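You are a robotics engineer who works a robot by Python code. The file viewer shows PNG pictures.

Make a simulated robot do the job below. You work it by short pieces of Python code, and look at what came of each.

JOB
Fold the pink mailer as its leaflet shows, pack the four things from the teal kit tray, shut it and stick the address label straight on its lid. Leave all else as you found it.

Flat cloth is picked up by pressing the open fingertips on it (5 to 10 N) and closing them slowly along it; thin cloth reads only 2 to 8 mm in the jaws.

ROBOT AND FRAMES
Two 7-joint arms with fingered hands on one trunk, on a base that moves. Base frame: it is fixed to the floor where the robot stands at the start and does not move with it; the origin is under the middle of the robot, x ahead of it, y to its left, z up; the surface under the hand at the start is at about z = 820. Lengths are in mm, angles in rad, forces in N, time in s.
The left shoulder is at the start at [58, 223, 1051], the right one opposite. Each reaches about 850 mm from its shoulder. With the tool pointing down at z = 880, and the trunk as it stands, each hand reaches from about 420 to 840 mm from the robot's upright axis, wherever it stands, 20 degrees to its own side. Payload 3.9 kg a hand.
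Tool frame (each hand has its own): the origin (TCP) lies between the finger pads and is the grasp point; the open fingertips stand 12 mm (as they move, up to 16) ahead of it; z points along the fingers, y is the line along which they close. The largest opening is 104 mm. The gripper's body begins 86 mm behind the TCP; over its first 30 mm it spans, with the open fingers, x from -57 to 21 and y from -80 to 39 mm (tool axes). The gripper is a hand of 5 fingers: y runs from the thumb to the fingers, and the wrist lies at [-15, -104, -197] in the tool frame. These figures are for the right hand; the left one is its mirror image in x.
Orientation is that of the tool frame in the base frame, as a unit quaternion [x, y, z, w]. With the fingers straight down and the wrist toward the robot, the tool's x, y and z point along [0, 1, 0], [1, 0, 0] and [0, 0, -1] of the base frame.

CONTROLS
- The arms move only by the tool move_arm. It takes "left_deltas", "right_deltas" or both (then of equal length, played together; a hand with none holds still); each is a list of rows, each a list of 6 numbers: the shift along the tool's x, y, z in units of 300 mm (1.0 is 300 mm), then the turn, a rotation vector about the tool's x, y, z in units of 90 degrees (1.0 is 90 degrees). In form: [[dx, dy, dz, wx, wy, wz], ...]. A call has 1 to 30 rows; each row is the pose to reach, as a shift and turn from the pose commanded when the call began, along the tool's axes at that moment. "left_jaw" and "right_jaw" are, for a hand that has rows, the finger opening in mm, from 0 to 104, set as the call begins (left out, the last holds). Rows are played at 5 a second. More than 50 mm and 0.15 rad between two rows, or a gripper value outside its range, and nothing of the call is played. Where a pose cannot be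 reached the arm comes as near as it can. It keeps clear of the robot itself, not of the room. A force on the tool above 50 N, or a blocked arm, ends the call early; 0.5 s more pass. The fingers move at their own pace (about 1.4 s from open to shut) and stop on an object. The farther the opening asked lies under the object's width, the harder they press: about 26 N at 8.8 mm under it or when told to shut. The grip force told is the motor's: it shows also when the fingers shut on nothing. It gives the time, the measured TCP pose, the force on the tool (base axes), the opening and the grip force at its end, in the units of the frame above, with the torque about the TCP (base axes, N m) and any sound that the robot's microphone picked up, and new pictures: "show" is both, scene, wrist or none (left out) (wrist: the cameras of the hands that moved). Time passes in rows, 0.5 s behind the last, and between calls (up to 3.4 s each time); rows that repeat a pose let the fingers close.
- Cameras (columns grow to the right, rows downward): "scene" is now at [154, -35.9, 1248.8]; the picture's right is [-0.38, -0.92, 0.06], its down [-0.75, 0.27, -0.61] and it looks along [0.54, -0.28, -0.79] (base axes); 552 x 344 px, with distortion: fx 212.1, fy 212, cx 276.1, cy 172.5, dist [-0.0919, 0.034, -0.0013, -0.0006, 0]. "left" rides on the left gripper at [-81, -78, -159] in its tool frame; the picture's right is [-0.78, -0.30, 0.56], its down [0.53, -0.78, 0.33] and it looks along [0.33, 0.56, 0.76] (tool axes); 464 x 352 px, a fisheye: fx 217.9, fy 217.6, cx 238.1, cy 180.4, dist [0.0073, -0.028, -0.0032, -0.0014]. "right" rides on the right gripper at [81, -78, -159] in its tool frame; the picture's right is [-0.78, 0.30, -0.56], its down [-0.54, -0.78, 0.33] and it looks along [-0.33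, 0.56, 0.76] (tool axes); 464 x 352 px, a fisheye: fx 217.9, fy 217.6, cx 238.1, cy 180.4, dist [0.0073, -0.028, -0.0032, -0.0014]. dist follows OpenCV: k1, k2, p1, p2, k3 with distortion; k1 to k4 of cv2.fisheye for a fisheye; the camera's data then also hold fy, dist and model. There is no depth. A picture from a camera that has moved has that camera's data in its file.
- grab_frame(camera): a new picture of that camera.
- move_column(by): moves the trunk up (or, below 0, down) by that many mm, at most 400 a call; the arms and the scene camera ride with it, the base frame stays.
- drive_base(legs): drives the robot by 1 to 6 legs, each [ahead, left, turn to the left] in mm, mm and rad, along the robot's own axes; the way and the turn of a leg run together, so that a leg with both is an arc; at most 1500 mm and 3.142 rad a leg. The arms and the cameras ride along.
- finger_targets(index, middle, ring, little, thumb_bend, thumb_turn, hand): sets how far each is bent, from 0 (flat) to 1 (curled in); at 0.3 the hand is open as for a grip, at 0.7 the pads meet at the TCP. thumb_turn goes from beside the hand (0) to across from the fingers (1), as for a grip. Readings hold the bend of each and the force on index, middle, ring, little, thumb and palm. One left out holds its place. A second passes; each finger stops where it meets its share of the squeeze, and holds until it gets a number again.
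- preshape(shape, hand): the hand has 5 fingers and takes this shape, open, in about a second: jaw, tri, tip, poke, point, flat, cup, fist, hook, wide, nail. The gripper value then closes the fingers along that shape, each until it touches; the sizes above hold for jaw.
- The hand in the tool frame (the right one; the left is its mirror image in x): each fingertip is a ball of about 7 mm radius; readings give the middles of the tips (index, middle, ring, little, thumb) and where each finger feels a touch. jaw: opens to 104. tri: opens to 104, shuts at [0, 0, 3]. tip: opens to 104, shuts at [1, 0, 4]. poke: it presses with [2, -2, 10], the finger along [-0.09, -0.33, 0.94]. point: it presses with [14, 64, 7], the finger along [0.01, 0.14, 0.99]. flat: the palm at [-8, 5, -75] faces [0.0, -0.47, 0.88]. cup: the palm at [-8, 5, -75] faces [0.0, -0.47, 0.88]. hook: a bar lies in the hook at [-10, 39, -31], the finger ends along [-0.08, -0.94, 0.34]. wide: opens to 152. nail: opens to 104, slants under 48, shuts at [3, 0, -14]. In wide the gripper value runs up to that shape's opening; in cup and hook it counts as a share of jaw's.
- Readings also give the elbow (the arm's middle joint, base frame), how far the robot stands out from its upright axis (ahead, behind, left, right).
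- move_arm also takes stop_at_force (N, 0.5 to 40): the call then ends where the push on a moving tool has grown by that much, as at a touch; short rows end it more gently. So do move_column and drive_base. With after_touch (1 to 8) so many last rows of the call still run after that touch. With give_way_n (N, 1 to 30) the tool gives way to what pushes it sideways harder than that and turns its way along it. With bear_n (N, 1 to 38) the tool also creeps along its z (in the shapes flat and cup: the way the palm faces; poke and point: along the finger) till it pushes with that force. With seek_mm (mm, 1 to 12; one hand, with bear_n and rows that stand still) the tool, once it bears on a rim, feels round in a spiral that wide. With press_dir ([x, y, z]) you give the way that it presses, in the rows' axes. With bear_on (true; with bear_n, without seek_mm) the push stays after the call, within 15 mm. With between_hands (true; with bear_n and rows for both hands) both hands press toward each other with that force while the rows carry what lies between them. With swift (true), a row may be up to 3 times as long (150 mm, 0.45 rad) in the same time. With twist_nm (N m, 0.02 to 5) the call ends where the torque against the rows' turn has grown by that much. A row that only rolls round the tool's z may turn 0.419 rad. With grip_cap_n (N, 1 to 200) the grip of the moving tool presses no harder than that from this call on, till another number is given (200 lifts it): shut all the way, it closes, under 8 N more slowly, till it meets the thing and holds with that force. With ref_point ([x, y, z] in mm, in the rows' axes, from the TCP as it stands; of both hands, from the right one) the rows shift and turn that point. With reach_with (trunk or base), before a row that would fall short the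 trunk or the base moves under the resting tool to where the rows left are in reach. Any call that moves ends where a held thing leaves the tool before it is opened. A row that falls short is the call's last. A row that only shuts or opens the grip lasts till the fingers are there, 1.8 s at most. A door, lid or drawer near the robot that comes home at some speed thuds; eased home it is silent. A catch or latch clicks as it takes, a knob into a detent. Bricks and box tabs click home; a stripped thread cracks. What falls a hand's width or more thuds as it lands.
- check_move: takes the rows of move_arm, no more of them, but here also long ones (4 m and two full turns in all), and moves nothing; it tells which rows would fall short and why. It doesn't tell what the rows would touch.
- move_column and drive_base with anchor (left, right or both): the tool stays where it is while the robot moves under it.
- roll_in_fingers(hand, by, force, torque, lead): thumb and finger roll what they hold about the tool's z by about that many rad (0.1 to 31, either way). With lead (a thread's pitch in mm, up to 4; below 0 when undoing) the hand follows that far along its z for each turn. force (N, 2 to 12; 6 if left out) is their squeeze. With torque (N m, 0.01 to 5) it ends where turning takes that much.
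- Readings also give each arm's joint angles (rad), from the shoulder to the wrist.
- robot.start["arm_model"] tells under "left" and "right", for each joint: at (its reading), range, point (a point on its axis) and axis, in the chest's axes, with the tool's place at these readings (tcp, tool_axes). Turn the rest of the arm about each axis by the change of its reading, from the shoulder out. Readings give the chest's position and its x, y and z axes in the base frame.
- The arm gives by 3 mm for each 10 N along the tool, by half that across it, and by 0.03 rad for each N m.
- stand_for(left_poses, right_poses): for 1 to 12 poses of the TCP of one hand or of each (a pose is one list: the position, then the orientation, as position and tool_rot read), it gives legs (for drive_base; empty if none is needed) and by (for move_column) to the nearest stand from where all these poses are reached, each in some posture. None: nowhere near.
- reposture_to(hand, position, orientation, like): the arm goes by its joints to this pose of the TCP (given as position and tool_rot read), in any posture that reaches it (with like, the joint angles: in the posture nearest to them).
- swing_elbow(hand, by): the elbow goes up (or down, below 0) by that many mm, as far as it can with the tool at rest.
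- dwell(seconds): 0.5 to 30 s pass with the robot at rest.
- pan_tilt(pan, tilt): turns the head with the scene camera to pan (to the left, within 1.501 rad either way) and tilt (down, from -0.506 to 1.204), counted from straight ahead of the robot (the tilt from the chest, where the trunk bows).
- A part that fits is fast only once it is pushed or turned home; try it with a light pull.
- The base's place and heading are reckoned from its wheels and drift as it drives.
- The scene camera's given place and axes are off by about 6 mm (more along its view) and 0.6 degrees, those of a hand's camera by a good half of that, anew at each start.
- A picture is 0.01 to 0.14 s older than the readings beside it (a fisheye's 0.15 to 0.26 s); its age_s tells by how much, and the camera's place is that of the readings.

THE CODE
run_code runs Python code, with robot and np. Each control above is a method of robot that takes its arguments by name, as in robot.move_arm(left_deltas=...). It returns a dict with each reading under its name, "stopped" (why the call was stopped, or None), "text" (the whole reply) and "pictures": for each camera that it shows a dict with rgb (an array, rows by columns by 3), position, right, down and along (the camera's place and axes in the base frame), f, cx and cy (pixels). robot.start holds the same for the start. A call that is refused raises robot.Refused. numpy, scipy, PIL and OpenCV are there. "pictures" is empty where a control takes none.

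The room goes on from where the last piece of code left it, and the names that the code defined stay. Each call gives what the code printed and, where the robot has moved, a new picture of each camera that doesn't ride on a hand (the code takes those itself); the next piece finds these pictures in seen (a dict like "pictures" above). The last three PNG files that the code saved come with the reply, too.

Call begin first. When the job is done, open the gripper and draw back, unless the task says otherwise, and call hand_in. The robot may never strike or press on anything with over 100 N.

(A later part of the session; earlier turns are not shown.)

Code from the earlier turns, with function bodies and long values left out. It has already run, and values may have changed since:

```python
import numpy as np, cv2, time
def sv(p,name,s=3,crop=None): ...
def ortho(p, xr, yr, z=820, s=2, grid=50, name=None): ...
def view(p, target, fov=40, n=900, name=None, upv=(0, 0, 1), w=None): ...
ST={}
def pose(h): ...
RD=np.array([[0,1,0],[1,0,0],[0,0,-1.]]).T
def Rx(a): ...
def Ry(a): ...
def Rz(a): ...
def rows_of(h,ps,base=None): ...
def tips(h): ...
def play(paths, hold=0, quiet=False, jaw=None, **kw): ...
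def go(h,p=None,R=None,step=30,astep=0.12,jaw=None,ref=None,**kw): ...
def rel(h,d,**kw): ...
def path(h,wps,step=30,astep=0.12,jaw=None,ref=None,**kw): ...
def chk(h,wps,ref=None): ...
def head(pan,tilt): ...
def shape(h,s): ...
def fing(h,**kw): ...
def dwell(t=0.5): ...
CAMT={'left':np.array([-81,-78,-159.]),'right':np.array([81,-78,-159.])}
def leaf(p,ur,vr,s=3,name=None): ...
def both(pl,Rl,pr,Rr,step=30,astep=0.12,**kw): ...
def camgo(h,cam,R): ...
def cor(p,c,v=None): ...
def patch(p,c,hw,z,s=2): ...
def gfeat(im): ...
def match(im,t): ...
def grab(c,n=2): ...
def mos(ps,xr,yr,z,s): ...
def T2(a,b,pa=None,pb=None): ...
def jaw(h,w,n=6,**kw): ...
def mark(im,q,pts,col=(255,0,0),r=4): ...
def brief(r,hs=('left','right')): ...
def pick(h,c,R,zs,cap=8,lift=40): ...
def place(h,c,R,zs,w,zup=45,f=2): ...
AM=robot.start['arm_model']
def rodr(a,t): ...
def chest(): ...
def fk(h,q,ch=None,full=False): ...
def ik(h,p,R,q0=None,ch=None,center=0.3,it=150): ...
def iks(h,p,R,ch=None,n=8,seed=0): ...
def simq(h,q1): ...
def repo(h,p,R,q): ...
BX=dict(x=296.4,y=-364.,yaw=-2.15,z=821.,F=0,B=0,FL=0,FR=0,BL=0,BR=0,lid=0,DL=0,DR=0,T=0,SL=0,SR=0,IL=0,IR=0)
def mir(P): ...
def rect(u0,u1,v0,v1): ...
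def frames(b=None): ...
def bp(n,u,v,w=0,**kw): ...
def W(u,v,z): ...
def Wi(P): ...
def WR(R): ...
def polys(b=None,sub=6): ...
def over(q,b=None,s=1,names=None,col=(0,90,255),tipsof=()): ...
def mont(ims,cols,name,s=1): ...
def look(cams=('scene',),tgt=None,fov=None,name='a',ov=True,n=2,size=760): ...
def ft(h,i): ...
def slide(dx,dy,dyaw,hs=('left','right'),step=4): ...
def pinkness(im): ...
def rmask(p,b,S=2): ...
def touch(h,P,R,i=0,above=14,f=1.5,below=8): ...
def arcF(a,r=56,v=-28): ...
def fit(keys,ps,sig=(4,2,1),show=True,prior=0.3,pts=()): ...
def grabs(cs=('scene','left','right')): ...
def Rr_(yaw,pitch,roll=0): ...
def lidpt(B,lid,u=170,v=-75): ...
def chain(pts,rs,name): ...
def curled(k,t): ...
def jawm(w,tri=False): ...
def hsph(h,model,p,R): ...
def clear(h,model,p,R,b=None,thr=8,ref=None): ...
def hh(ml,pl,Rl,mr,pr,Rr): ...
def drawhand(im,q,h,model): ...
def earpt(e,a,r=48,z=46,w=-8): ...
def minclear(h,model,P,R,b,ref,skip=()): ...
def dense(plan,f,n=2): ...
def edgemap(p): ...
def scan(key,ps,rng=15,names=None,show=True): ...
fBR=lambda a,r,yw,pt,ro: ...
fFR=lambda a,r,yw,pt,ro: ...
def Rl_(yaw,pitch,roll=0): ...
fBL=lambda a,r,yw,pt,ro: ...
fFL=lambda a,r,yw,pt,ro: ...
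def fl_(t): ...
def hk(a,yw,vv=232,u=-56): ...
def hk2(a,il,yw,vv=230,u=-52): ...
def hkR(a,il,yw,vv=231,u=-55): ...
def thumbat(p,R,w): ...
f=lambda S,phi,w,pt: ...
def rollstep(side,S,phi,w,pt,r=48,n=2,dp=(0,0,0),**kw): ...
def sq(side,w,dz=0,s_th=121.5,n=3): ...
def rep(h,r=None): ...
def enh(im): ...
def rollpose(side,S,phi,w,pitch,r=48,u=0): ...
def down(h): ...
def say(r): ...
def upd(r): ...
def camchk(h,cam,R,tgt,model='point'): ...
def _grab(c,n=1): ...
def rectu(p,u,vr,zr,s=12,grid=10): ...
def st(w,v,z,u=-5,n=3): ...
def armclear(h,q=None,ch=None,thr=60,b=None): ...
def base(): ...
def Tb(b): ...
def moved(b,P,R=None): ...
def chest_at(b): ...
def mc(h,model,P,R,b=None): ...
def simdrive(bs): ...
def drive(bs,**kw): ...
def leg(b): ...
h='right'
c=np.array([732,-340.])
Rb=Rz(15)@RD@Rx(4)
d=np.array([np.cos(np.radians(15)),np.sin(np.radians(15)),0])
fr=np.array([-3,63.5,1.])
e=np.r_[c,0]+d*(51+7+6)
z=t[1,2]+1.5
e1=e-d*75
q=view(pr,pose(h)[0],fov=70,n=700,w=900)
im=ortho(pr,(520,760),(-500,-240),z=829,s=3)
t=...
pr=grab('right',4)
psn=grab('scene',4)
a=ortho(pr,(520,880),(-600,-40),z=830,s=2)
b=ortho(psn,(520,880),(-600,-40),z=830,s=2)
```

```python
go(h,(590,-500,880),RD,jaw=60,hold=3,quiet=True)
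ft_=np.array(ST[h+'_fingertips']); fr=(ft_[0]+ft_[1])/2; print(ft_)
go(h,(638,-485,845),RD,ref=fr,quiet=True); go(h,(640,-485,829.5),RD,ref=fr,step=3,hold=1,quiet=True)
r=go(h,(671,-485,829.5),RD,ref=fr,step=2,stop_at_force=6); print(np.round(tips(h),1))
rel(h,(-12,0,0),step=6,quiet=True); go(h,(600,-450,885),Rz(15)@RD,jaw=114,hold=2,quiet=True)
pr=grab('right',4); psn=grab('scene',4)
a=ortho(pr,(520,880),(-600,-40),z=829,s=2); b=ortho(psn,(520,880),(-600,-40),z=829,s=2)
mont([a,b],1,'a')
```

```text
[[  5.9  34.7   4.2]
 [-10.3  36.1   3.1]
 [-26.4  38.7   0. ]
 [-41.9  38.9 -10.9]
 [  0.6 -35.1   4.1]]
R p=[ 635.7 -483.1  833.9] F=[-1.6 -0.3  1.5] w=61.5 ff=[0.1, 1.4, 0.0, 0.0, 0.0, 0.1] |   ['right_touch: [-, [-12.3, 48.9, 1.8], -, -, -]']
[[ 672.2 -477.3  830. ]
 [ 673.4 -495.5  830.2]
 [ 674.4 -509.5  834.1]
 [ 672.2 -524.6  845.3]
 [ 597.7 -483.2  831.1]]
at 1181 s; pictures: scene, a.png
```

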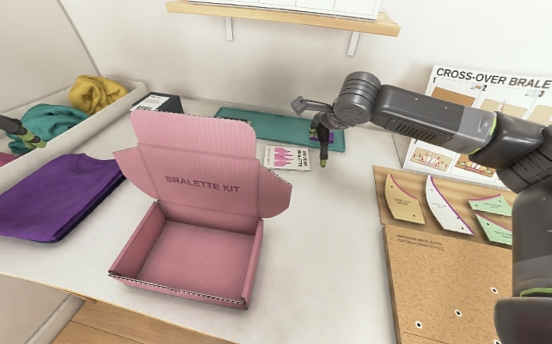

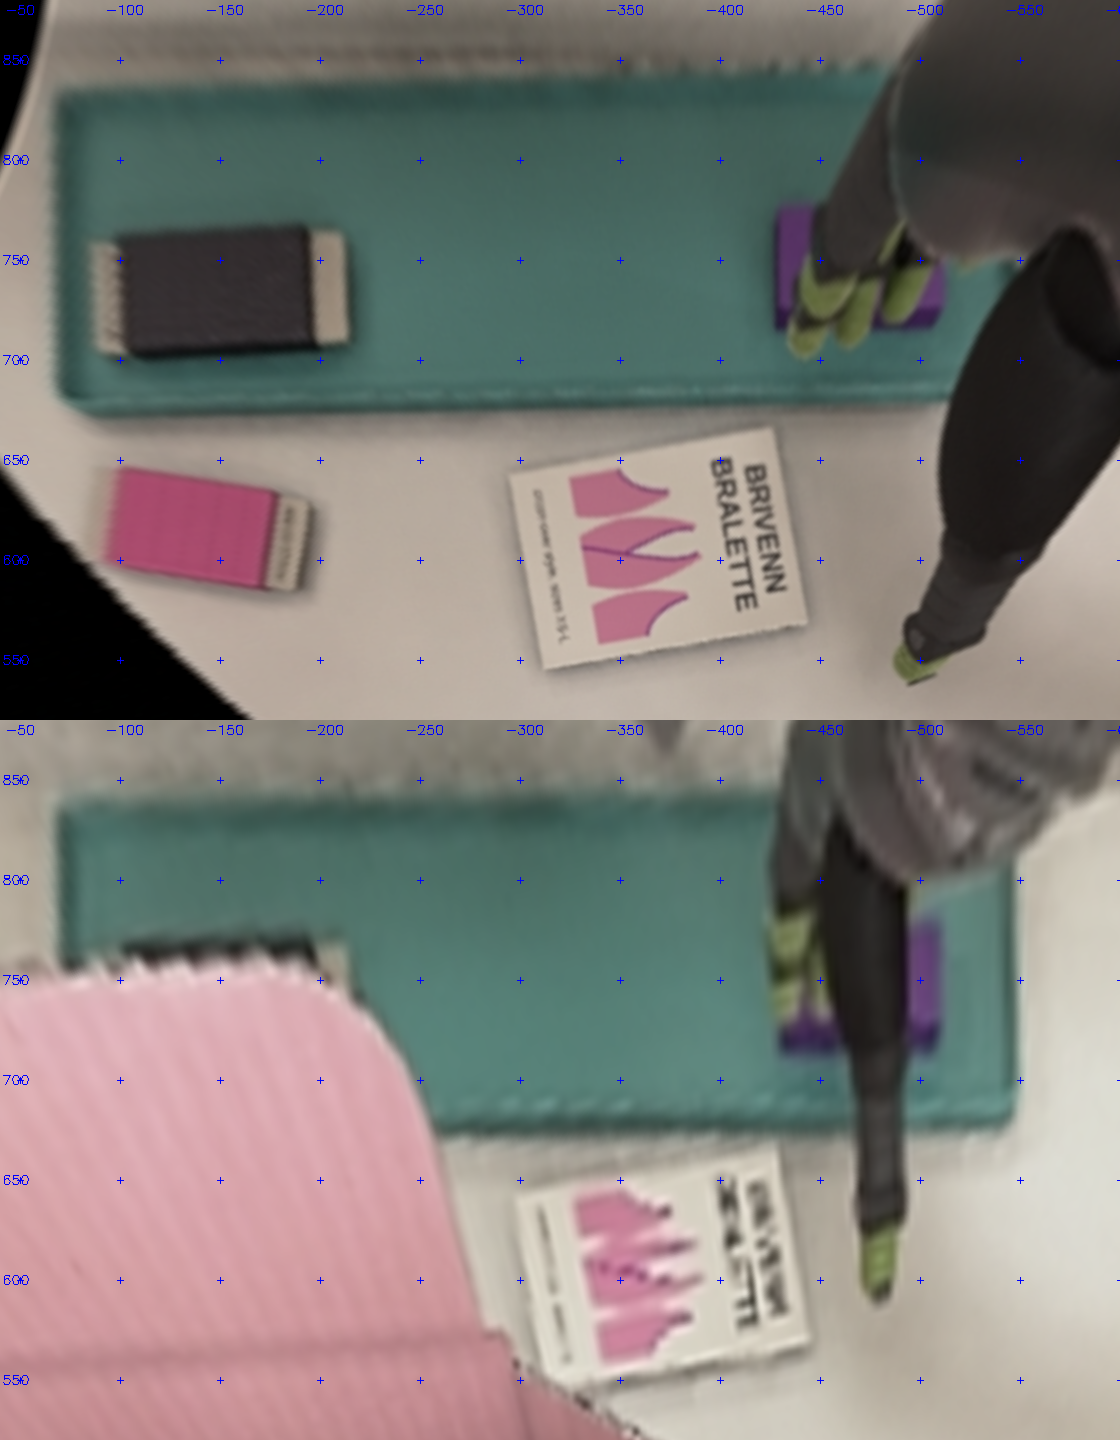

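```python
c=(603.5,-360); Rb=Rz(9.7)@RD@Rx(-1.2)
jaw(h,109,4)
go(h,(c[0],c[1],855),Rb,quiet=True); go(h,(c[0],c[1],843),Rb,hold=1,quiet=True); print(np.round(tips(h),1))
r=go(h,(c[0],c[1],823),Rb,step=1.5,stop_at_force=2.5); print(np.round(tips(h),1))
r=play({h:[pose(h)]*4},bear_n=4)
r=play({h:[pose(h)]*12},jaw={h:80},bear_n=4,grip_cap_n=5); print(np.round(tips(h),1)); print(ST[h+'_fingertips'])
z0=pose(h)[0][2]
r=go(h,(c[0]-15,c[1]-3,z0+5),Rb,step=4,hold=1); print(ST[h+'_fingertips'])
for i in range(6):
    r=dwell(2); print(ST['clock'],ST[h+'_width'],ST[h+'_finger forces'],r.get(h+'_touch'))
    if not r.get(h+'_touch'): break
pr=grab('right',3); q=view(pr,pose(h)[0],fov=60,n=700,w=900); sv(q['rgb'],'a',1)
```

```text
[[ 663.4 -344.6  843.1]
 [ 667.  -360.9  841.3]
 [ 670.2 -377.4  845.6]
 [ 670.2 -393.3  864.6]
 [ 543.4 -372.   841. ]]
R p=[ 604.6 -359.9  828.5] F=[0.1 0.8 1.3] w=109.4 ff=[0.0, 0.5, 0.1, 0.1, 0.6, 0.0] |  STOP stopped in row 12 (right hand): the force on the tool changed by as mu ['right_touch: [-, [-7.8, 65.1, 9.9], -, -, [0.0, -61.8, 6.8]]']
[[ 663.7 -343.9  828.8]
 [ 668.2 -359.9  827. ]
 [ 670.1 -376.6  831.4]
 [ 670.1 -392.5  850.4]
 [ 543.4 -370.1  827.1]]
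R p=[ 604.8 -359.9  828.3] F=[-1.4 -0.5  4.9] w=109.2 ff=[0.0, 3.2, 0.0, 0.0, 1.2, 0.1] |   ['left_mean force: [-0.15, -0.18, 0.14]', 'right_mean force: [-0.24, -0.1, 3.15]', 'right_touch: [-, [-10.1, 65.0, 9.8], -, -, [0.7, -61.9, 6.5]]']
R p=[ 604.6 -359.8  830.7] F=[1.9 1.8 3. ] w=94.7 ff=[4.2, 3.6, 1.3, 0.0, 6.7, 0.1] |   ['left_mean force: [-0.03, -0.17, -0.13]', 'right_mean force: [1.14, 0.45, 4.36]', 'right_touch: [[5.2, 46.4, 4.3], [-9.5, 50.2, 7.0], [-28.2, 47.0, 3.7], -, [0.3, -54.5, 1.8]]']
[[ 653.7 -345.4  829.4]
 [ 657.2 -361.6  828.8]
 [ 659.6 -379.1  832.1]
 [ 652.4 -394.6  844. ]
 [ 547.  -369.8  827.2]]
[[6.0, 50.8, 2.5], [-10.5, 51.5, 3.1], [-28.2, 51.0, -0.2], [-42.3, 41.7, -12.3], [-0.3, -58.5, 2.1]]
R p=[ 587.  -362.3  832.2] F=[ 0.2 -1.3  0.4] w=96.0 ff=[4.0, 2.3, 0.2, 0.1, 6.5, 0.0] |   ['right_touch: [[5.7, 45.7, 3.9], [-11.5, 46.2, 3.4], -, -, [0.6, -54.4, 3.0]]']
[[5.9, 50.5, 3.9], [-11.8, 50.8, 3.8], [-28.2, 51.0, -0.2], [-42.3, 41.7, -12.3], [0.2, -60.2, 2.2]]
1193.9 96.0 [4.0, 2.2, 0.3, 0.1, 6.4, 0.0] [[5.6, 45.6, 4.1], [-11.3, 46.5, 4.2], [-26.9, 46.2, 4.8], None, [-0.3, -53.6, 3.2]]
1195.9 93.1 [4.1, 1.9, 0.6, 0.1, 6.4, 0.0] [[7.5, 44.9, 4.7], [-11.4, 45.0, 3.5], [-27.2, 46.6, 4.0], None, [0.2, -54.6, 4.6]]
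1197.9 94.3 [4.0, 2.0, 1.1, 0.0, 6.4, 0.0] [[5.8, 45.1, 2.9], [-11.4, 44.7, 4.1], [-26.6, 45.8, 3.3], None, [0.0, -55.4, 3.9]]
1199.9 94.3 [3.9, 2.1, 1.2, 0.1, 6.9, 0.0] [[6.1, 44.9, 4.5], [-10.6, 45.3, 3.9], [-27.5, 45.9, 3.6], None, [0.0, -54.1, 2.7]]
1201.9 91.5 [3.8, 1.9, 1.2, 0.1, 6.0, 0.0] [[6.0, 44.7, 4.1], [-11.2, 46.5, 4.4], [-27.8, 46.0, 3.4], None, [0.1, -55.3, 3.4]]
1203.9 91.5 [3.9, 1.8, 1.3, 0.0, 6.4, 0.1] [[6.0, 44.9, 3.7], [-10.5, 45.5, 4.4], [-28.6, 46.4, 3.4], None, [0.7, -54.9, 3.5]]
at 1204 s; pictures: scene, a.png
```

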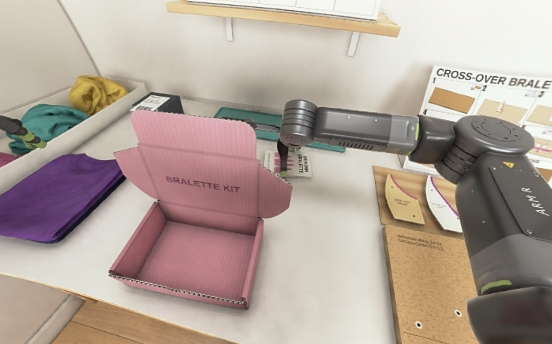

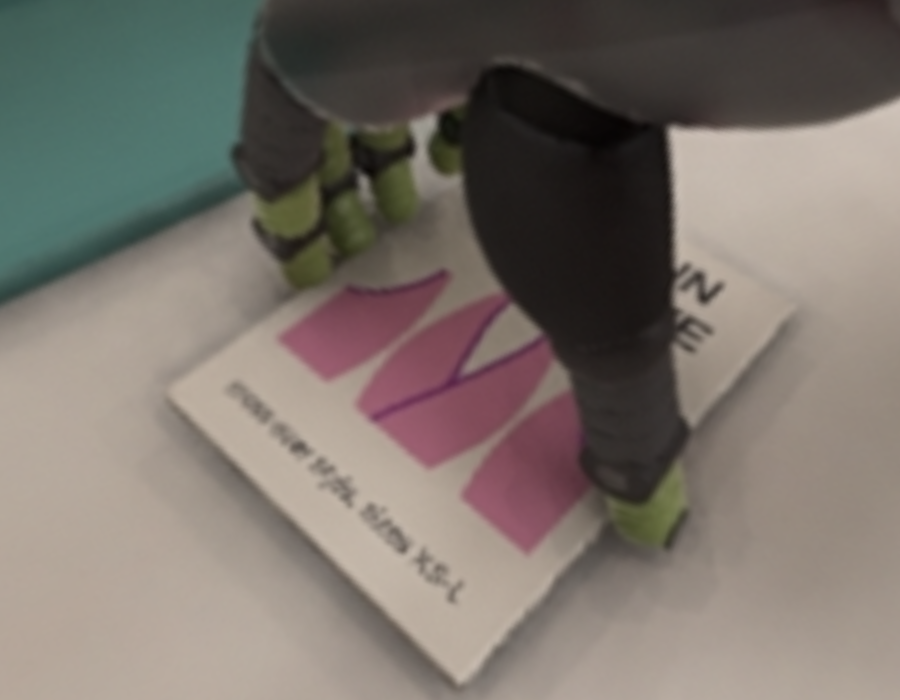

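```python
p=pose(h)[0]; z0=p[2]
Rm=Rz(8)@RD@Rx(-1.2)
r=path(h,[((570,-430,z0),Rb),((540,-535,z0),Rm)],step=10,hold=1); print(armclear(h))
r=play({h:[pose(h)]*5},bear_n=3); print(np.round(tips(h),1))
z1=pose(h)[0][2]
r=go(h,(540,-535,z1+9),Rm,step=3,hold=1)
for i in range(8):
    r=dwell(2); print(ST['clock'],round(ST[h+'_position'][2],1),ST[h+'_width'],ST[h+'_finger forces'],r.get(h+'_mean force'),r.get(h+'_touch'))
    if not r.get(h+'_touch'): break
pr=grab('right',3); q=view(pr,pose(h)[0],fov=60,n=700,w=900); sv(q['rgb'],'a',1)
```

```text
R p=[ 539.4 -535.3  834.1] F=[-0.9  0.6  2.5] w=91.8 ff=[3.5, 1.3, 0.6, 0.1, 5.6, 0.1] |   ['right_touch: [[6.2, 44.9, 4.2], [-10.9, 44.9, 4.1], [-27.4, 45.2, 3.8], -, [-0.5, -54.8, 6.5]]']
((134, 'fore/DR'), array([ 361., -859., 1046.]), array([ 432., -565., 1031.]))
R p=[ 539.4 -535.5  834.1] F=[-0.3  1.4  1.6] w=91.2 ff=[3.8, 1.4, 0.5, 0.0, 5.6, 0.0] |   ['left_mean force: [0.26, 0.27, -0.03]', 'right_mean force: [0.24, 1.16, 2.68]', 'right_touch: [[6.0, 44.8, 4.4], [-11.0, 45.4, 3.7], [-27.0, 45.1, 4.5], -, [-0.2, -55.3, 6.0]]']
[[ 588.3 -522.9  832. ]
 [ 591.9 -539.9  831.8]
 [ 591.7 -555.1  834.6]
 [ 587.5 -571.1  847. ]
 [ 480.8 -543.6  832. ]]
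R p=[ 542.5 -534.3  841.8] F=[ 0.   0.5 -0.2] w=85.5 ff=[0.0, 0.1, 0.1, 0.1, 0.0, 0.1] |  STOP stopped in row 5 (right hand): the held thing left the tool; the comma 
1212.9 841.8 82.3 [0.0, 0.1, 0.1, 0.0, 0.1, 0.0] [0.08, -0.04, -0.01] None
at 1213 s; pictures: scene, a.png
```

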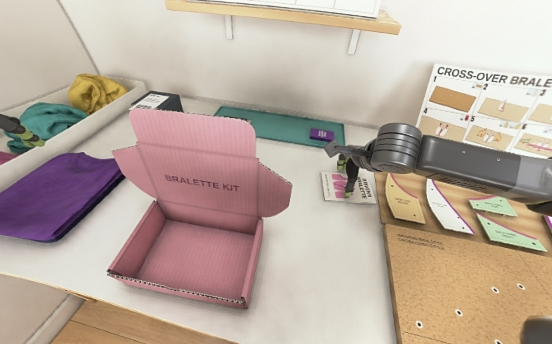

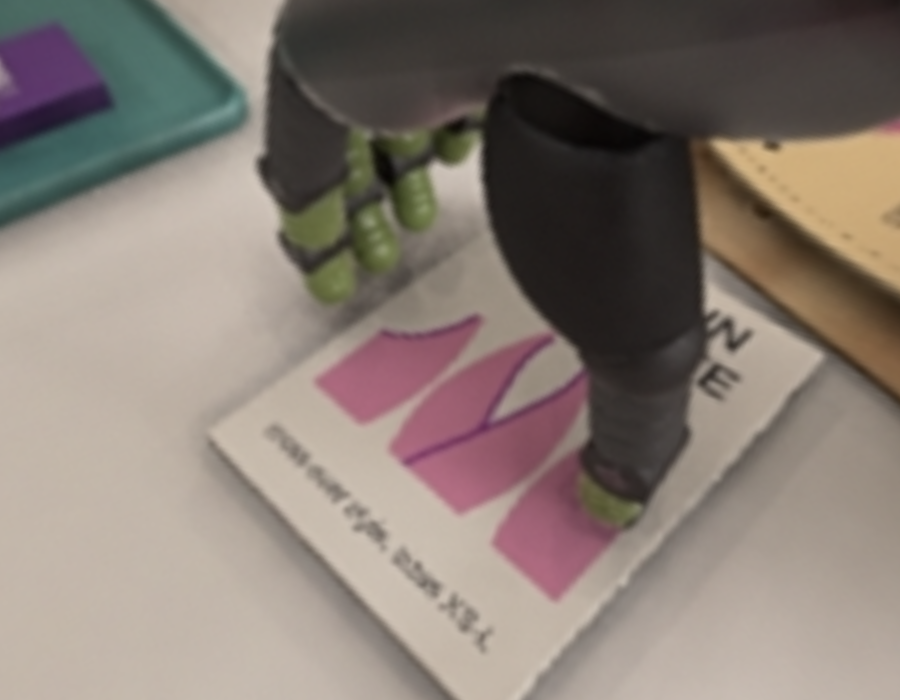

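```python
jaw(h,116,4,grip_cap_n=200)
go(h,(560,-560,900),Rz(15)@RD,quiet=True)
bs=[(-150,-450,0.35),(-240,-400,0.0)]
print(simdrive(bs))
for b in bs: print(np.round(moved(b,pose(h)[0])))
for bx in (-450,-500,-550,-600):
  for pt in (70,80,90):
    for yw in (0,20):
        R=Rz(yw)@RD@Rx(-pt); q,e,m=ik(h,np.array([132,-500,825.]),R,ch=chest_at((bx,-300,0)))
        print(bx,pt,yw,round(e,1),round(m,2),np.round(q,2),np.round(fk(h,q,chest_at((bx,-300,0)),True)[2][3]))
print(AM[h]['range'])
```

```text
{'left': 28, 'right': 121}
[ 430. -630.  900.]
[ 243. -767.  900.]
-450 70 0 0.0 0.56 [ 0.67  0.83 -1.06  1.96 -1.16 -1.03  1.87] [-271. -753.  836.]
-450 70 20 0.0 0.59 [ 0.7   0.99 -1.05  1.87 -1.48 -0.69  2.41] [-285. -788.  874.]
-450 80 0 0.0 0.69 [ 0.64  0.78 -1.06  1.83 -1.45 -1.09  2.07] [-273. -740.  821.]
-450 80 20 0.0 0.41 [ 0.91  0.97 -1.39  1.75 -1.62 -1.02  2.59] [-253. -782.  889.]
-450 90 0 0.0 0.76 [ 0.68  0.73 -1.14  1.67 -1.66 -1.23  2.24] [-260. -727.  815.]
-450 90 20 0.0 0.31 [ 0.98  0.88 -1.53  1.6  -1.71 -1.26  2.69] [-229. -763.  882.]
-500 70 0 0.0 0.72 [ 0.76  0.75 -1.04  1.79 -1.14 -0.94  1.91] [-294. -735.  832.]
-500 70 20 0.0 0.5 [ 0.8   0.9  -1.04  1.7  -1.53 -0.61  2.5 ] [-305. -768.  865.]
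-500 80 0 0.0 0.85 [ 0.74  0.7  -1.07  1.66 -1.44 -1.02  2.13] [-293. -721.  821.]
-500 80 20 0.0 0.32 [ 1.02  0.88 -1.43  1.57 -1.61 -0.98  2.68] [-271. -762.  889.]
-500 90 0 0.0 0.68 [ 0.8   0.66 -1.18  1.5  -1.63 -1.2   2.32] [-276. -708.  821.]
-500 90 20 0.0 0.22 [ 1.07  0.79 -1.57  1.41 -1.68 -1.24  2.79] [-248. -741.  883.]
-550 70 0 0.0 0.91 [ 0.82  0.65 -0.99  1.6  -1.17 -0.83  1.96] [-319. -709.  827.]
-550 70 20 0.0 0.37 [ 0.99  0.82 -1.2   1.5  -1.56 -0.62  2.63] [-313. -750.  879.]
-550 80 0 0.0 0.78 [ 0.84  0.62 -1.08  1.47 -1.46 -0.96  2.22] [-312. -699.  824.]
-550 80 20 0.0 0.2 [ 1.13  0.77 -1.5   1.37 -1.62 -0.96  2.8 ] [-287. -738.  893.]
-550 90 0 0.0 0.58 [ 0.92  0.57 -1.23  1.28 -1.61 -1.18  2.42] [-292. -684.  830.]
-550 90 20 0.0 0.09 [ 1.15  0.67 -1.61  1.18 -1.67 -1.22  2.91] [-268. -711.  884.]
-600 70 0 0.0 0.94 [ 0.88  0.54 -0.93  1.38 -1.26 -0.7   2.03] [-343. -677.  824.]
-600 70 20 0.0 0.19 [ 1.18  0.72 -1.4   1.27 -1.58 -0.66  2.81] [-320. -725.  900.]
-600 80 0 0.0 0.65 [ 0.96  0.52 -1.11  1.23 -1.5  -0.91  2.35] [-328. -671.  834.]
-600 80 20 0.0 0.05 [ 1.23  0.65 -1.59  1.11 -1.62 -0.97  2.95] [-302. -704.  900.]
-600 90 0 0.0 0.44 [ 1.04  0.46 -1.3   1.02 -1.6  -1.17  2.56] [-307. -651.  843.]
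-600 90 20 9.2 0.0 [ 1.23  0.52 -1.68  0.89 -1.64 -1.22  3.  ] [-286. -669.  888.]
[[-1.152  2.967]
 [-0.401  2.566]
 [-2.566  2.566]
 [ 0.035  2.513]
 [-2.862  2.862]
 [-2.007  2.007]
 [-3.002  3.002]]
at 1216 s; pictures: scene
```

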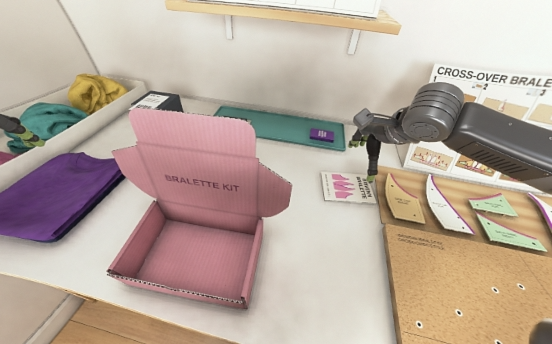

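```python
go(h,(560,-540,950),Rz(20)@RD,quiet=True)
go('left',pose('left')[0]+Rz(29)@np.array([-20,90,15]),quiet=True)
bs=[(-150,-450,0.35),(-235,-390,0.0)]
m=simdrive(bs); print(m)
if min(m.values())>40:
    drive(bs); head(-0.1,0.65)
    go(h,(470,-590,900),Rz(0)@RD)
    ps=grabs(); fit(['x','y','yaw'],ps)
    a=ortho(ps[2],(400,680),(-700,-380),z=828.5,s=2); b=ortho(ps[0],(400,680),(-700,-380),z=828.5,s=2)
    mont([a,b],2,'a')
```

```text
{'left': 87, 'right': 146}
base [-145.1  -455.7     0.35] None
base [-240.1   -390.       0.012] None
R p=[ 468.  -589.6  901.7] F=[-0.1 -0.2  0.4] w=113.7 ff=[0.1, 0.0, 0.0, 0.0, 0.0, 0.1] |   
{'x': 268.06, 'y': -253.58, 'yaw': 5.79} 1343
at 1225 s; pictures: scene, a.png
```

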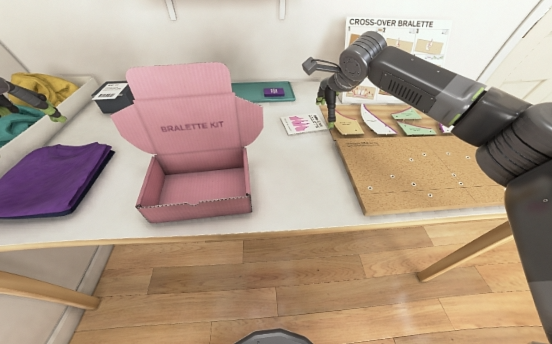

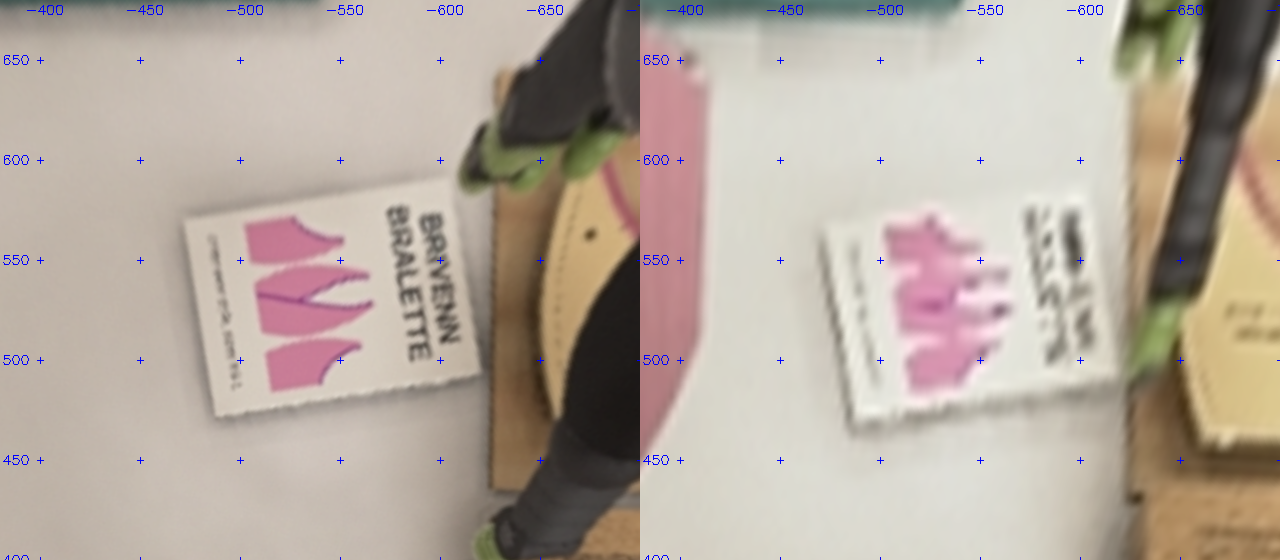

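```python
BX.update(x=262,y=-253,yaw=3.2); fit(['x','y','yaw'],[ps[0]])
def RH(yaw,pitch=0,roll=0): return Rz(yaw)@RD@Rx(-pitch)@Ry(roll)
for ro in (10,-10): print(ro,np.round(RH(0,0,ro)@CAMT['right']))
ro=10 if (RH(0,0,10)@CAMT['right'])[1]<70 else -10
Rb=RH(9,1.2,ro); c=(532,-542)
for x,y in [(450,-525),(400,-520),(350,-520),(300,-515)]: print(round(mc(h,jawm(100),np.array([x,y,829.]),RH(3,1.2,ro))),end=' ')
jaw(h,111,3)
go(h,(c[0],c[1],860),Rb,quiet=True); go(h,(c[0],c[1],843),Rb,hold=1,quiet=True); print(np.round(tips(h),1))
r=go(h,(c[0],c[1],823),Rb,step=1.5,stop_at_force=2.5); print(np.round(tips(h),1))
r=play({h:[pose(h)]*10},jaw={h:98},bear_n=3,grip_cap_n=2); print(np.round(tips(h),1))
z0=pose(h)[0][2]+0.5
r=path(h,[((520,-522,z0),RH(7,1.2,ro)),((440,-520,z0),RH(2,1.2,ro)),((300,-515,z0),RH(0,1.2,ro))],step=10,hold=1); print(np.round(tips(h),1))
pr=grab('right',3); sv(ortho(pr,(130,420),(-660,-340),z=828.5,s=2),'a',1)
```

```text
{'x': 262.61, 'y': -250.22, 'yaw': 3.22} 41
10 [-78.  52. 171.]
-10 [-78. 107. 143.]
46 49 82 107 [[ 589.8 -528.5  843.8]
 [ 596.5 -543.6  841.2]
 [ 599.1 -561.5  841.9]
 [ 599.2 -579.3  859.1]
 [ 471.  -552.6  842.3]]
R p=[ 534.5 -542.1  829.9] F=[-0.6  0.4  0.9] w=109.3 ff=[0.0, 1.9, 0.1, 0.0, 0.1, 0.0] |  STOP stopped in row 12 (right hand): the force on the tool changed by as mu ['right_touch: [-, [-15.2, 66.0, 10.1], -, -, -]']
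[[ 591.3 -526.9  830. ]
 [ 598.2 -541.9  827.5]
 [ 601.  -559.8  828.2]
 [ 601.2 -577.6  845.4]
 [ 472.8 -552.5  827.9]]
R p=[ 535.3 -542.   830.5] F=[ 0.6 -0.6  2.2] w=103.9 ff=[2.3, 2.4, 0.0, 0.1, 2.3, 0.0] |   ['left_mean force: [0.11, 0.01, -0.03]', 'right_mean force: [0.87, 0.05, 3.07]', 'right_touch: [[4.8, 47.2, 6.9], [-15.4, 62.0, 10.9], -, -, [0.9, -52.5, 3.1]]']
[[ 585.5 -527.1  827.3]
 [ 595.7 -543.   827.2]
 [ 593.3 -558.9  826.9]
 [ 591.2 -578.6  840.7]
 [ 477.4 -550.7  826.7]]
R p=[ 298.9 -514.6  832.7] F=[ 0.5 -0.3  0.9] w=102.5 ff=[2.1, 0.6, 0.1, 0.1, 1.6, 0.0] |   ['right_touch: [[5.2, 46.6, 8.1], [-15.1, 59.9, 11.3], -, -, [0.1, -52.4, 3.1]]']
[[ 350.8 -507.9  828.8]
 [ 355.7 -524.5  827.8]
 [ 353.3 -540.5  828.2]
 [ 348.4 -559.7  842. ]
 [ 240.3 -513.9  829.7]]
at 1239 s; pictures: scene, a.png
```

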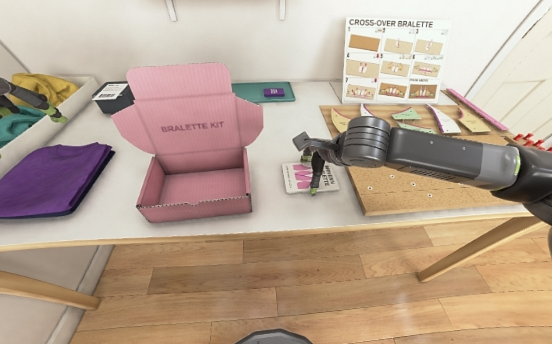

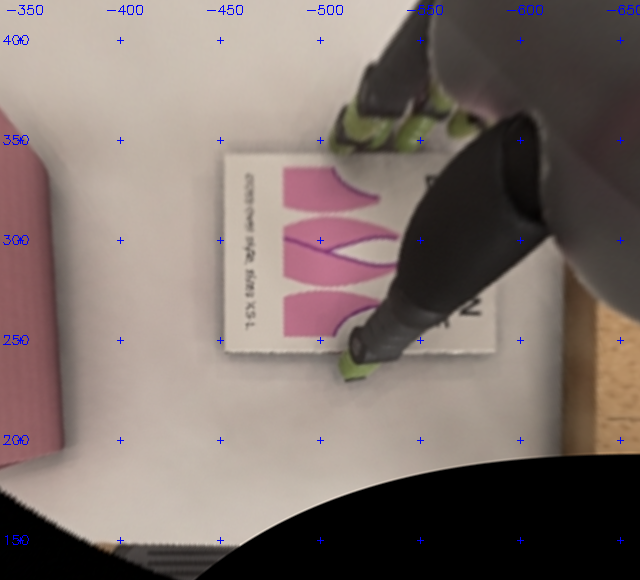

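```python
jaw(h,114,4,grip_cap_n=200); rel(h,(0,0,45),step=10,quiet=True)
go(h,(330,-560,900),RH(0),quiet=True)
bs=[(-480,-320,0.0)]; m=simdrive(bs); print(m)
if min(m.values())>20:
    drive(bs); head(-0.1,0.6)
    go(h,(230,-560,900),RH(0))
    ps=grabs(); fit(['x','y','yaw'],[ps[0]])
    a=ortho(ps[2],(110,380),(-640,-340),z=828.5,s=2); b=ortho(ps[0],(110,380),(-640,-340),z=828.5,s=2)
    c_=ortho(ps[2],(110,380),(-640,-340),z=820,s=2); d_=ortho(ps[0],(110,380),(-640,-340),z=820,s=2)
    mont([a,b,c_,d_],2,'a')
```

```text
{'left': 95, 'right': 112}
base [-479.9   -316.5      0.008] None
R p=[ 229.6 -562.1  900.2] F=[ 1.  -0.2  0.3] w=113.2 ff=[0.0, 0.0, 0.1, 0.0, 0.1, 0.0] |   
{'x': 264.84, 'y': -250.24, 'yaw': 3.4} 40
at 1249 s; pictures: scene, a.png
```

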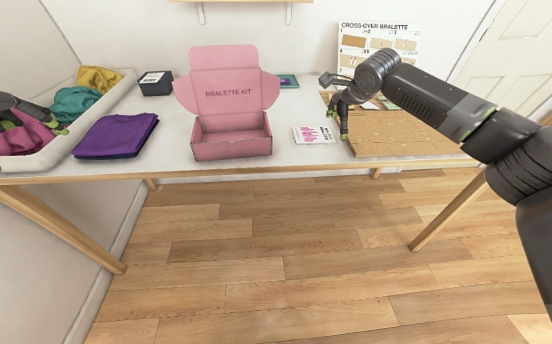

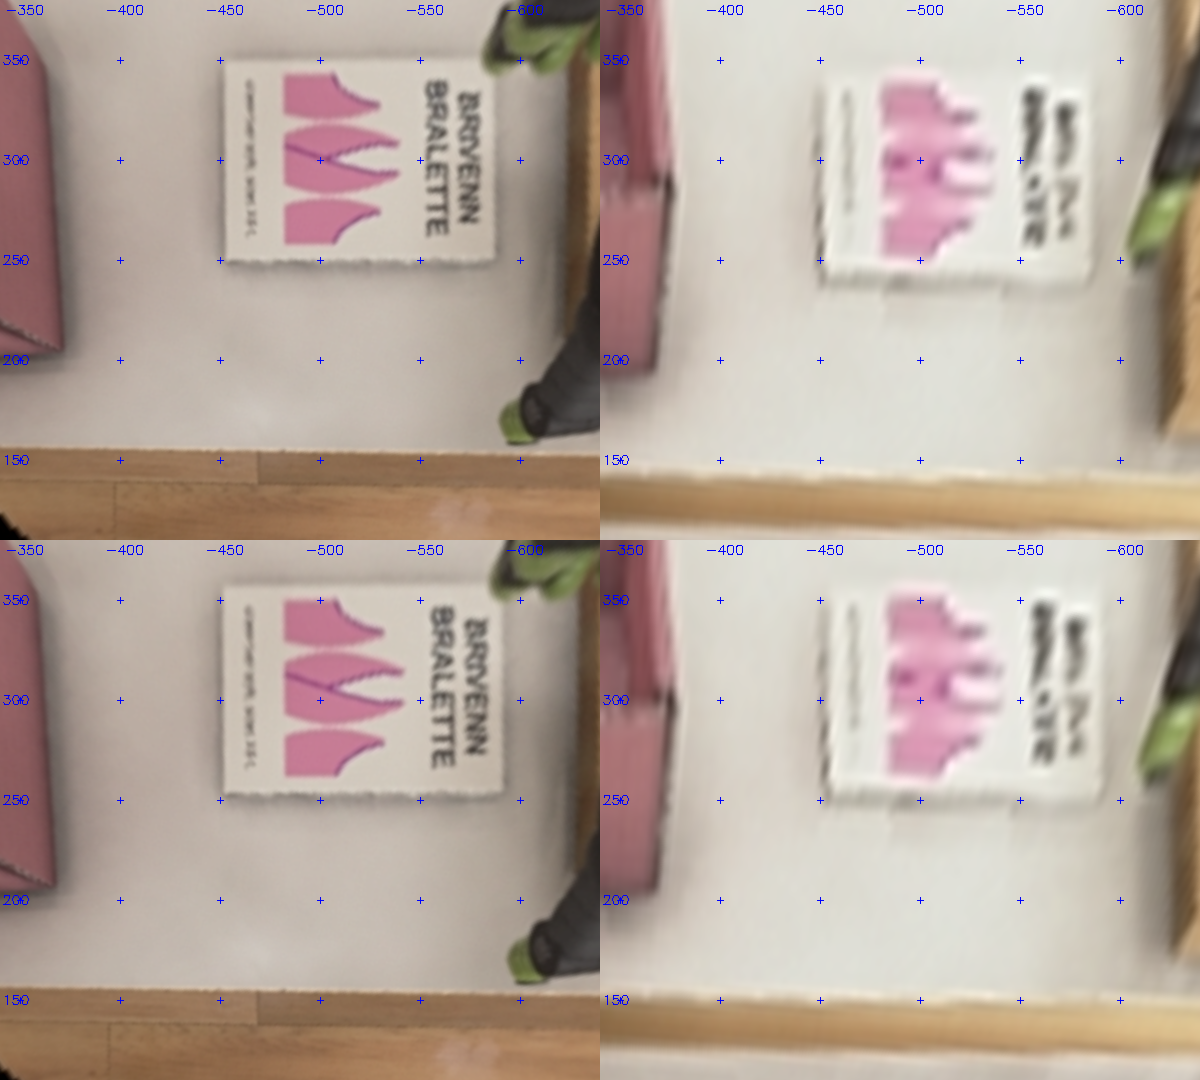

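```python
Rb=RH(0,1.2,5); c=(299.5,-517)
print(round(mc(h,jawm(110),np.array([c[0],c[1],829.]),Rb)))
jaw(h,111,3)
go(h,(c[0],c[1],860),Rb,quiet=True); go(h,(c[0],c[1],843),Rb,hold=1,quiet=True); print(np.round(tips(h),1))
r=go(h,(c[0],c[1],823),Rb,step=1.5,stop_at_force=2.5); print(np.round(tips(h),1))
r=play({h:[pose(h)]*10},jaw={h:98},bear_n=3,grip_cap_n=2); print(np.round(tips(h),1))
z0=pose(h)[0][2]+0.5
r=path(h,[((200,-508,z0),Rb),((173,-508,z0),Rb)],step=8,hold=1); print(np.round(tips(h),1))
jaw(h,114,4,grip_cap_n=200); rel(h,(0,0,50),step=8,quiet=True)
pr=grab('right',3); sv(ortho(pr,(90,300),(-620,-400),z=828.5,s=3),'a',1)
print(chk(h,[((120,-510,900),RH(0,20)),((70,-510,880),RH(0,50)),((60,-510,830),RH(0,85))]))
```

```text
104
[[ 358.7 -512.2  840.9]
 [ 362.9 -529.2  839.9]
 [ 362.3 -545.6  841.4]
 [ 359.3 -562.9  860.9]
 [ 236.8 -517.3  840. ]]
R p=[ 297.9 -514.6  830.7] F=[ 0.4 -0.8  0.7] w=109.2 ff=[0.0, 0.8, 0.1, 0.0, 0.0, 0.0] |  STOP stopped in row 11 (right hand): the force on the tool changed by as mu ['right_touch: [-, [-15.9, 65.2, 8.9], -, -, -]']
[[ 356.4 -508.1  830. ]
 [ 361.1 -525.8  829.4]
 [ 360.5 -542.2  830.9]
 [ 357.4 -559.5  850.5]
 [ 234.9 -514.1  828.9]]
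R p=[ 299.5 -515.8  831.3] F=[ 0.2 -0.6  3.4] w=97.7 ff=[1.4, 0.8, 0.9, 0.0, 2.0, 0.1] |   ['left_mean force: [0.0, 0.06, -0.01]', 'right_mean force: [0.52, 0.0, 3.4]', 'right_touch: [[6.2, 48.3, 5.7], [-14.9, 60.1, 11.2], [-28.2, 48.2, 3.1], -, [0.6, -51.6, 2.6]]']
[[ 352.  -509.4  828.5]
 [ 356.6 -525.9  828.3]
 [ 352.5 -542.8  829.8]
 [ 348.7 -560.2  843.1]
 [ 241.2 -515.4  828.2]]
R p=[ 172.1 -507.6  830.3] F=[ 0.9 -0.1  2.7] w=95.5 ff=[1.3, 1.4, 1.0, 0.0, 1.4, 0.0] |   ['right_touch: [[5.8, 47.6, 6.1], [-15.0, 59.3, 10.1], [-27.3, 47.6, 4.0], -, [0.5, -51.9, 2.5]]']
[[ 226.1 -500.9  828.1]
 [ 229.2 -517.6  827.4]
 [ 225.1 -534.5  828.8]
 [ 221.4 -551.9  842.1]
 [ 113.8 -507.3  827.1]]
every row is in reach
right fingertips at the last pose, as now bent (base frame): [[68.0, -503.0, 890.0], [67.0, -520.0, 895.0], [63.0, -537.0, 896.0], [44.0, -553.0, 894.0], [53.0, -509.0, 766.0]]
at 1265 s; pictures: scene, a.png
```

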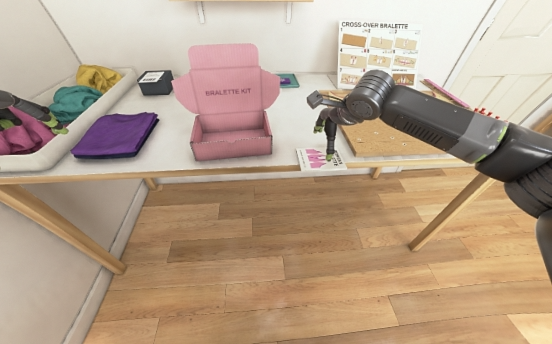

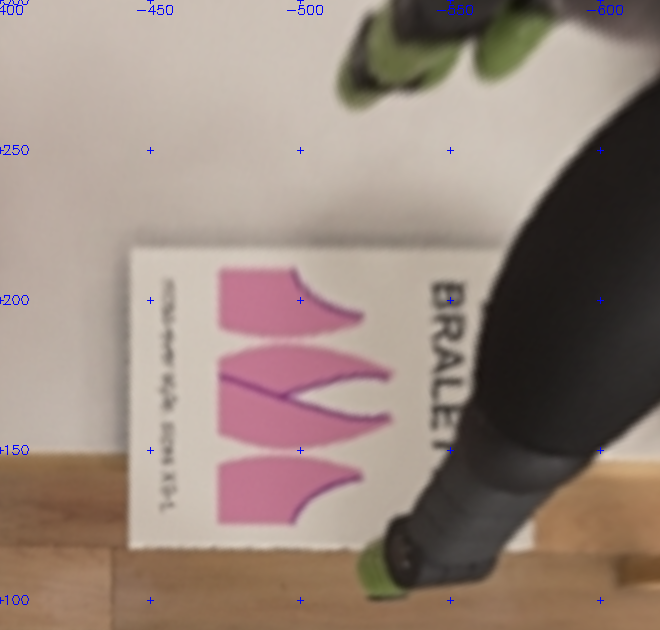

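```python
r=path(h,[((120,-510,910),RH(0,0))],quiet=True)
shape(h,'jaw'); jaw(h,40,6)
r=path(h,[((100,-510,900),RH(0,20)),((60,-510,880),RH(0,50)),((55,-510,826),RH(0,86))],step=20,astep=0.08)
print(ST[h+'_joint angles'],ST[h+'_elbow']); print(np.round(tips(h),1))
ps=look(('scene','right'),tgt=np.array([140,-510,824]),fov={'scene':35,'right':70},ov=False)
```

```text
R p=[  57.4 -508.9  828. ] F=[ 0.3 -0.5 -0.1] w=39.5 ff=[0.1, 0.0, 0.0, 0.0, 0.0, 0.0] |   
[1.157, 0.841, -1.878, 1.911, -1.328, -1.663, 2.122] [-225.5, -773.4, 896.2]
[[  64.3 -502.3  855.3]
 [  63.5 -520.   854.1]
 [  59.2 -537.3  855.3]
 [  47.7 -551.9  857.4]
 [  58.9 -508.7  801.2]]
at 1275 s; pictures: scene, a.png
```

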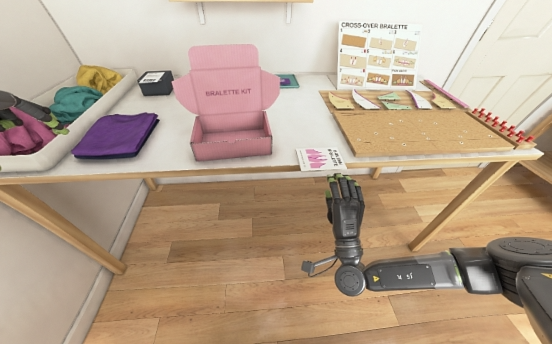

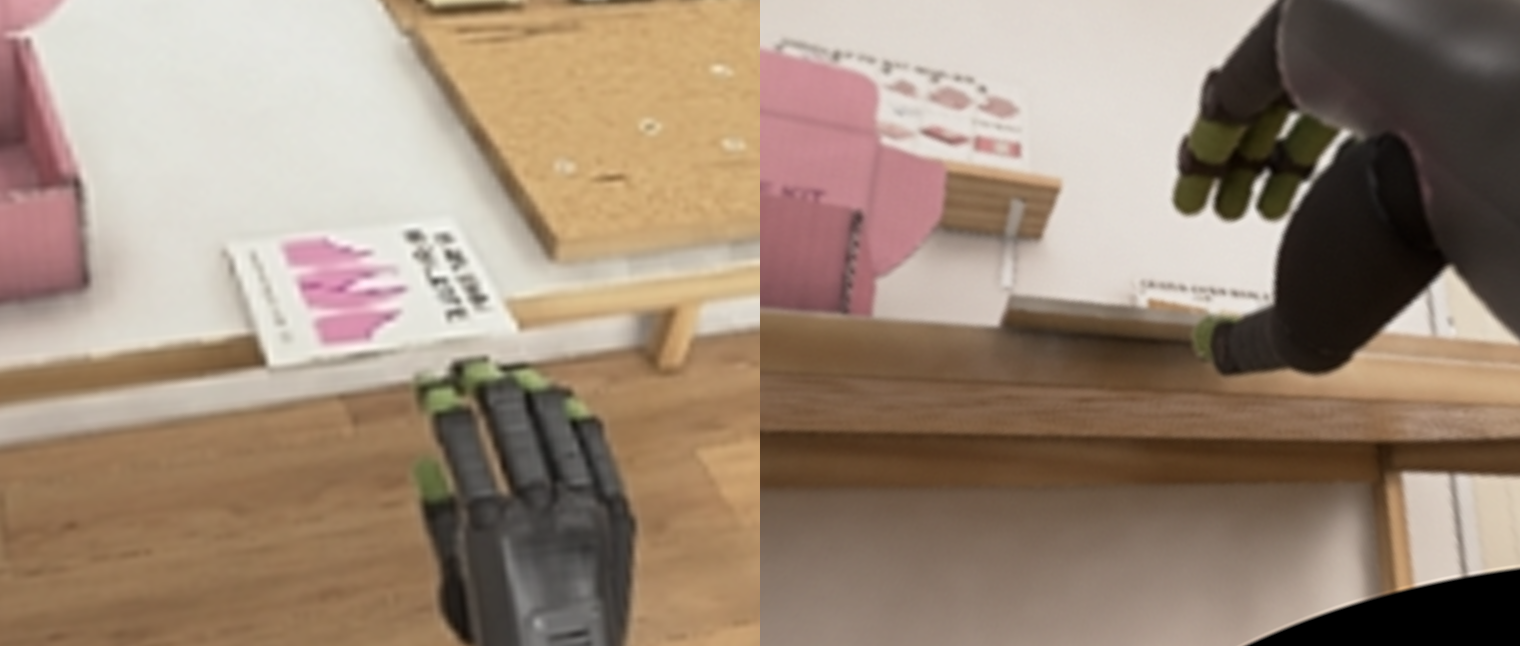

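```python
R=RH(0,88)
go(h,(100,-510,825),R,step=10,quiet=True); r=go(h,(132,-510,825),R,step=3,stop_at_force=2); print(np.round(tips(h),1))
r=jaw(h,20,5,grip_cap_n=18); print(np.round(tips(h),1))
r=jaw(h,0,8); brief(r,[h]); print(np.round(tips(h),1))
r=rel(h,(0,0,14),step=3,hold=2)
for i in range(2):
    r=dwell(2); print(ST[h+'_width'],ST[h+'_finger forces'],r.get(h+'_mean force'),r.get(h+'_touch'))
ps=look(('scene','right'),tgt=np.array([160,-510,834]),fov={'scene':30,'right':60},ov=False)
```

```text
R p=[ 132.5 -510.   825.4] F=[-0.1 -0.3  0.5] w=39.5 ff=[0.0, 0.0, 0.0, 0.0, 0.1, 0.0] |   
[[ 138.5 -503.5  852.9]
 [ 137.6 -521.2  851.8]
 [ 133.1 -538.3  852.8]
 [ 121.5 -552.9  854.5]
 [ 134.9 -509.9  798.7]]
[[ 136.6 -503.9  842.5]
 [ 136.7 -521.1  842.7]
 [ 132.7 -537.9  843. ]
 [ 121.3 -553.   844.8]
 [ 135.1 -511.2  807.5]]
R p=[ 132.5 -509.8  825.7] F=[-0.8  1.1  1.5] w=1.3 ff=[9.5, 4.0, 3.2, 1.5, 16.5, 0.0] |   ['left_mean force: [-0.03, -0.1, -0.1]', 'right_mean force: [-0.14, -0.13, 1.14]', 'right_touch: [[6.2, 1.6, 4.5], [-10.6, 2.2, 3.9], [-28.5, 2.1, 1.4], [-43.2, 0.0, -12.0], [0.2, -5.5, 2.7]]']
[[ 136.6 -505.2  830.6]
 [ 135.8 -521.   832.9]
 [ 133.8 -537.9  831.4]
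 [ 121.3 -552.   831. ]
 [ 135.2 -510.2  815.9]]
R p=[ 132.  -510.3  839.6] F=[ 0.8 -0.4 -0.7] w=1.1 ff=[10.7, 3.3, 1.8, 0.1, 16.6, 0.0] |   ['left_mean force: [0.3, 0.0, -0.41]', 'right_mean force: [-0.19, 0.08, -0.54]', 'right_touch: [[7.3, 4.8, 4.3], [-11.0, 1.3, 3.1], [-27.0, -0.5, -0.3], -, [0.1, -3.6, 2.7]]']
1.1 [10.7, 3.4, 1.9, 0.1, 16.4, 0.0] [0.16, 0.07, -0.59] [[5.8, 4.5, 3.6], [-11.5, 1.4, 3.2], [-26.9, -0.5, -0.2], None, [-0.2, -3.4, 2.6]]
1.2 [10.6, 3.8, 2.0, 0.0, 16.8, 0.0] [-0.29, 0.02, -0.42] [[4.2, 3.6, 4.3], [-10.9, 0.7, 4.4], [-27.1, -1.1, 0.2], None, [-1.9, -3.9, 2.9]]
at 1289 s; pictures: scene, a.png
```

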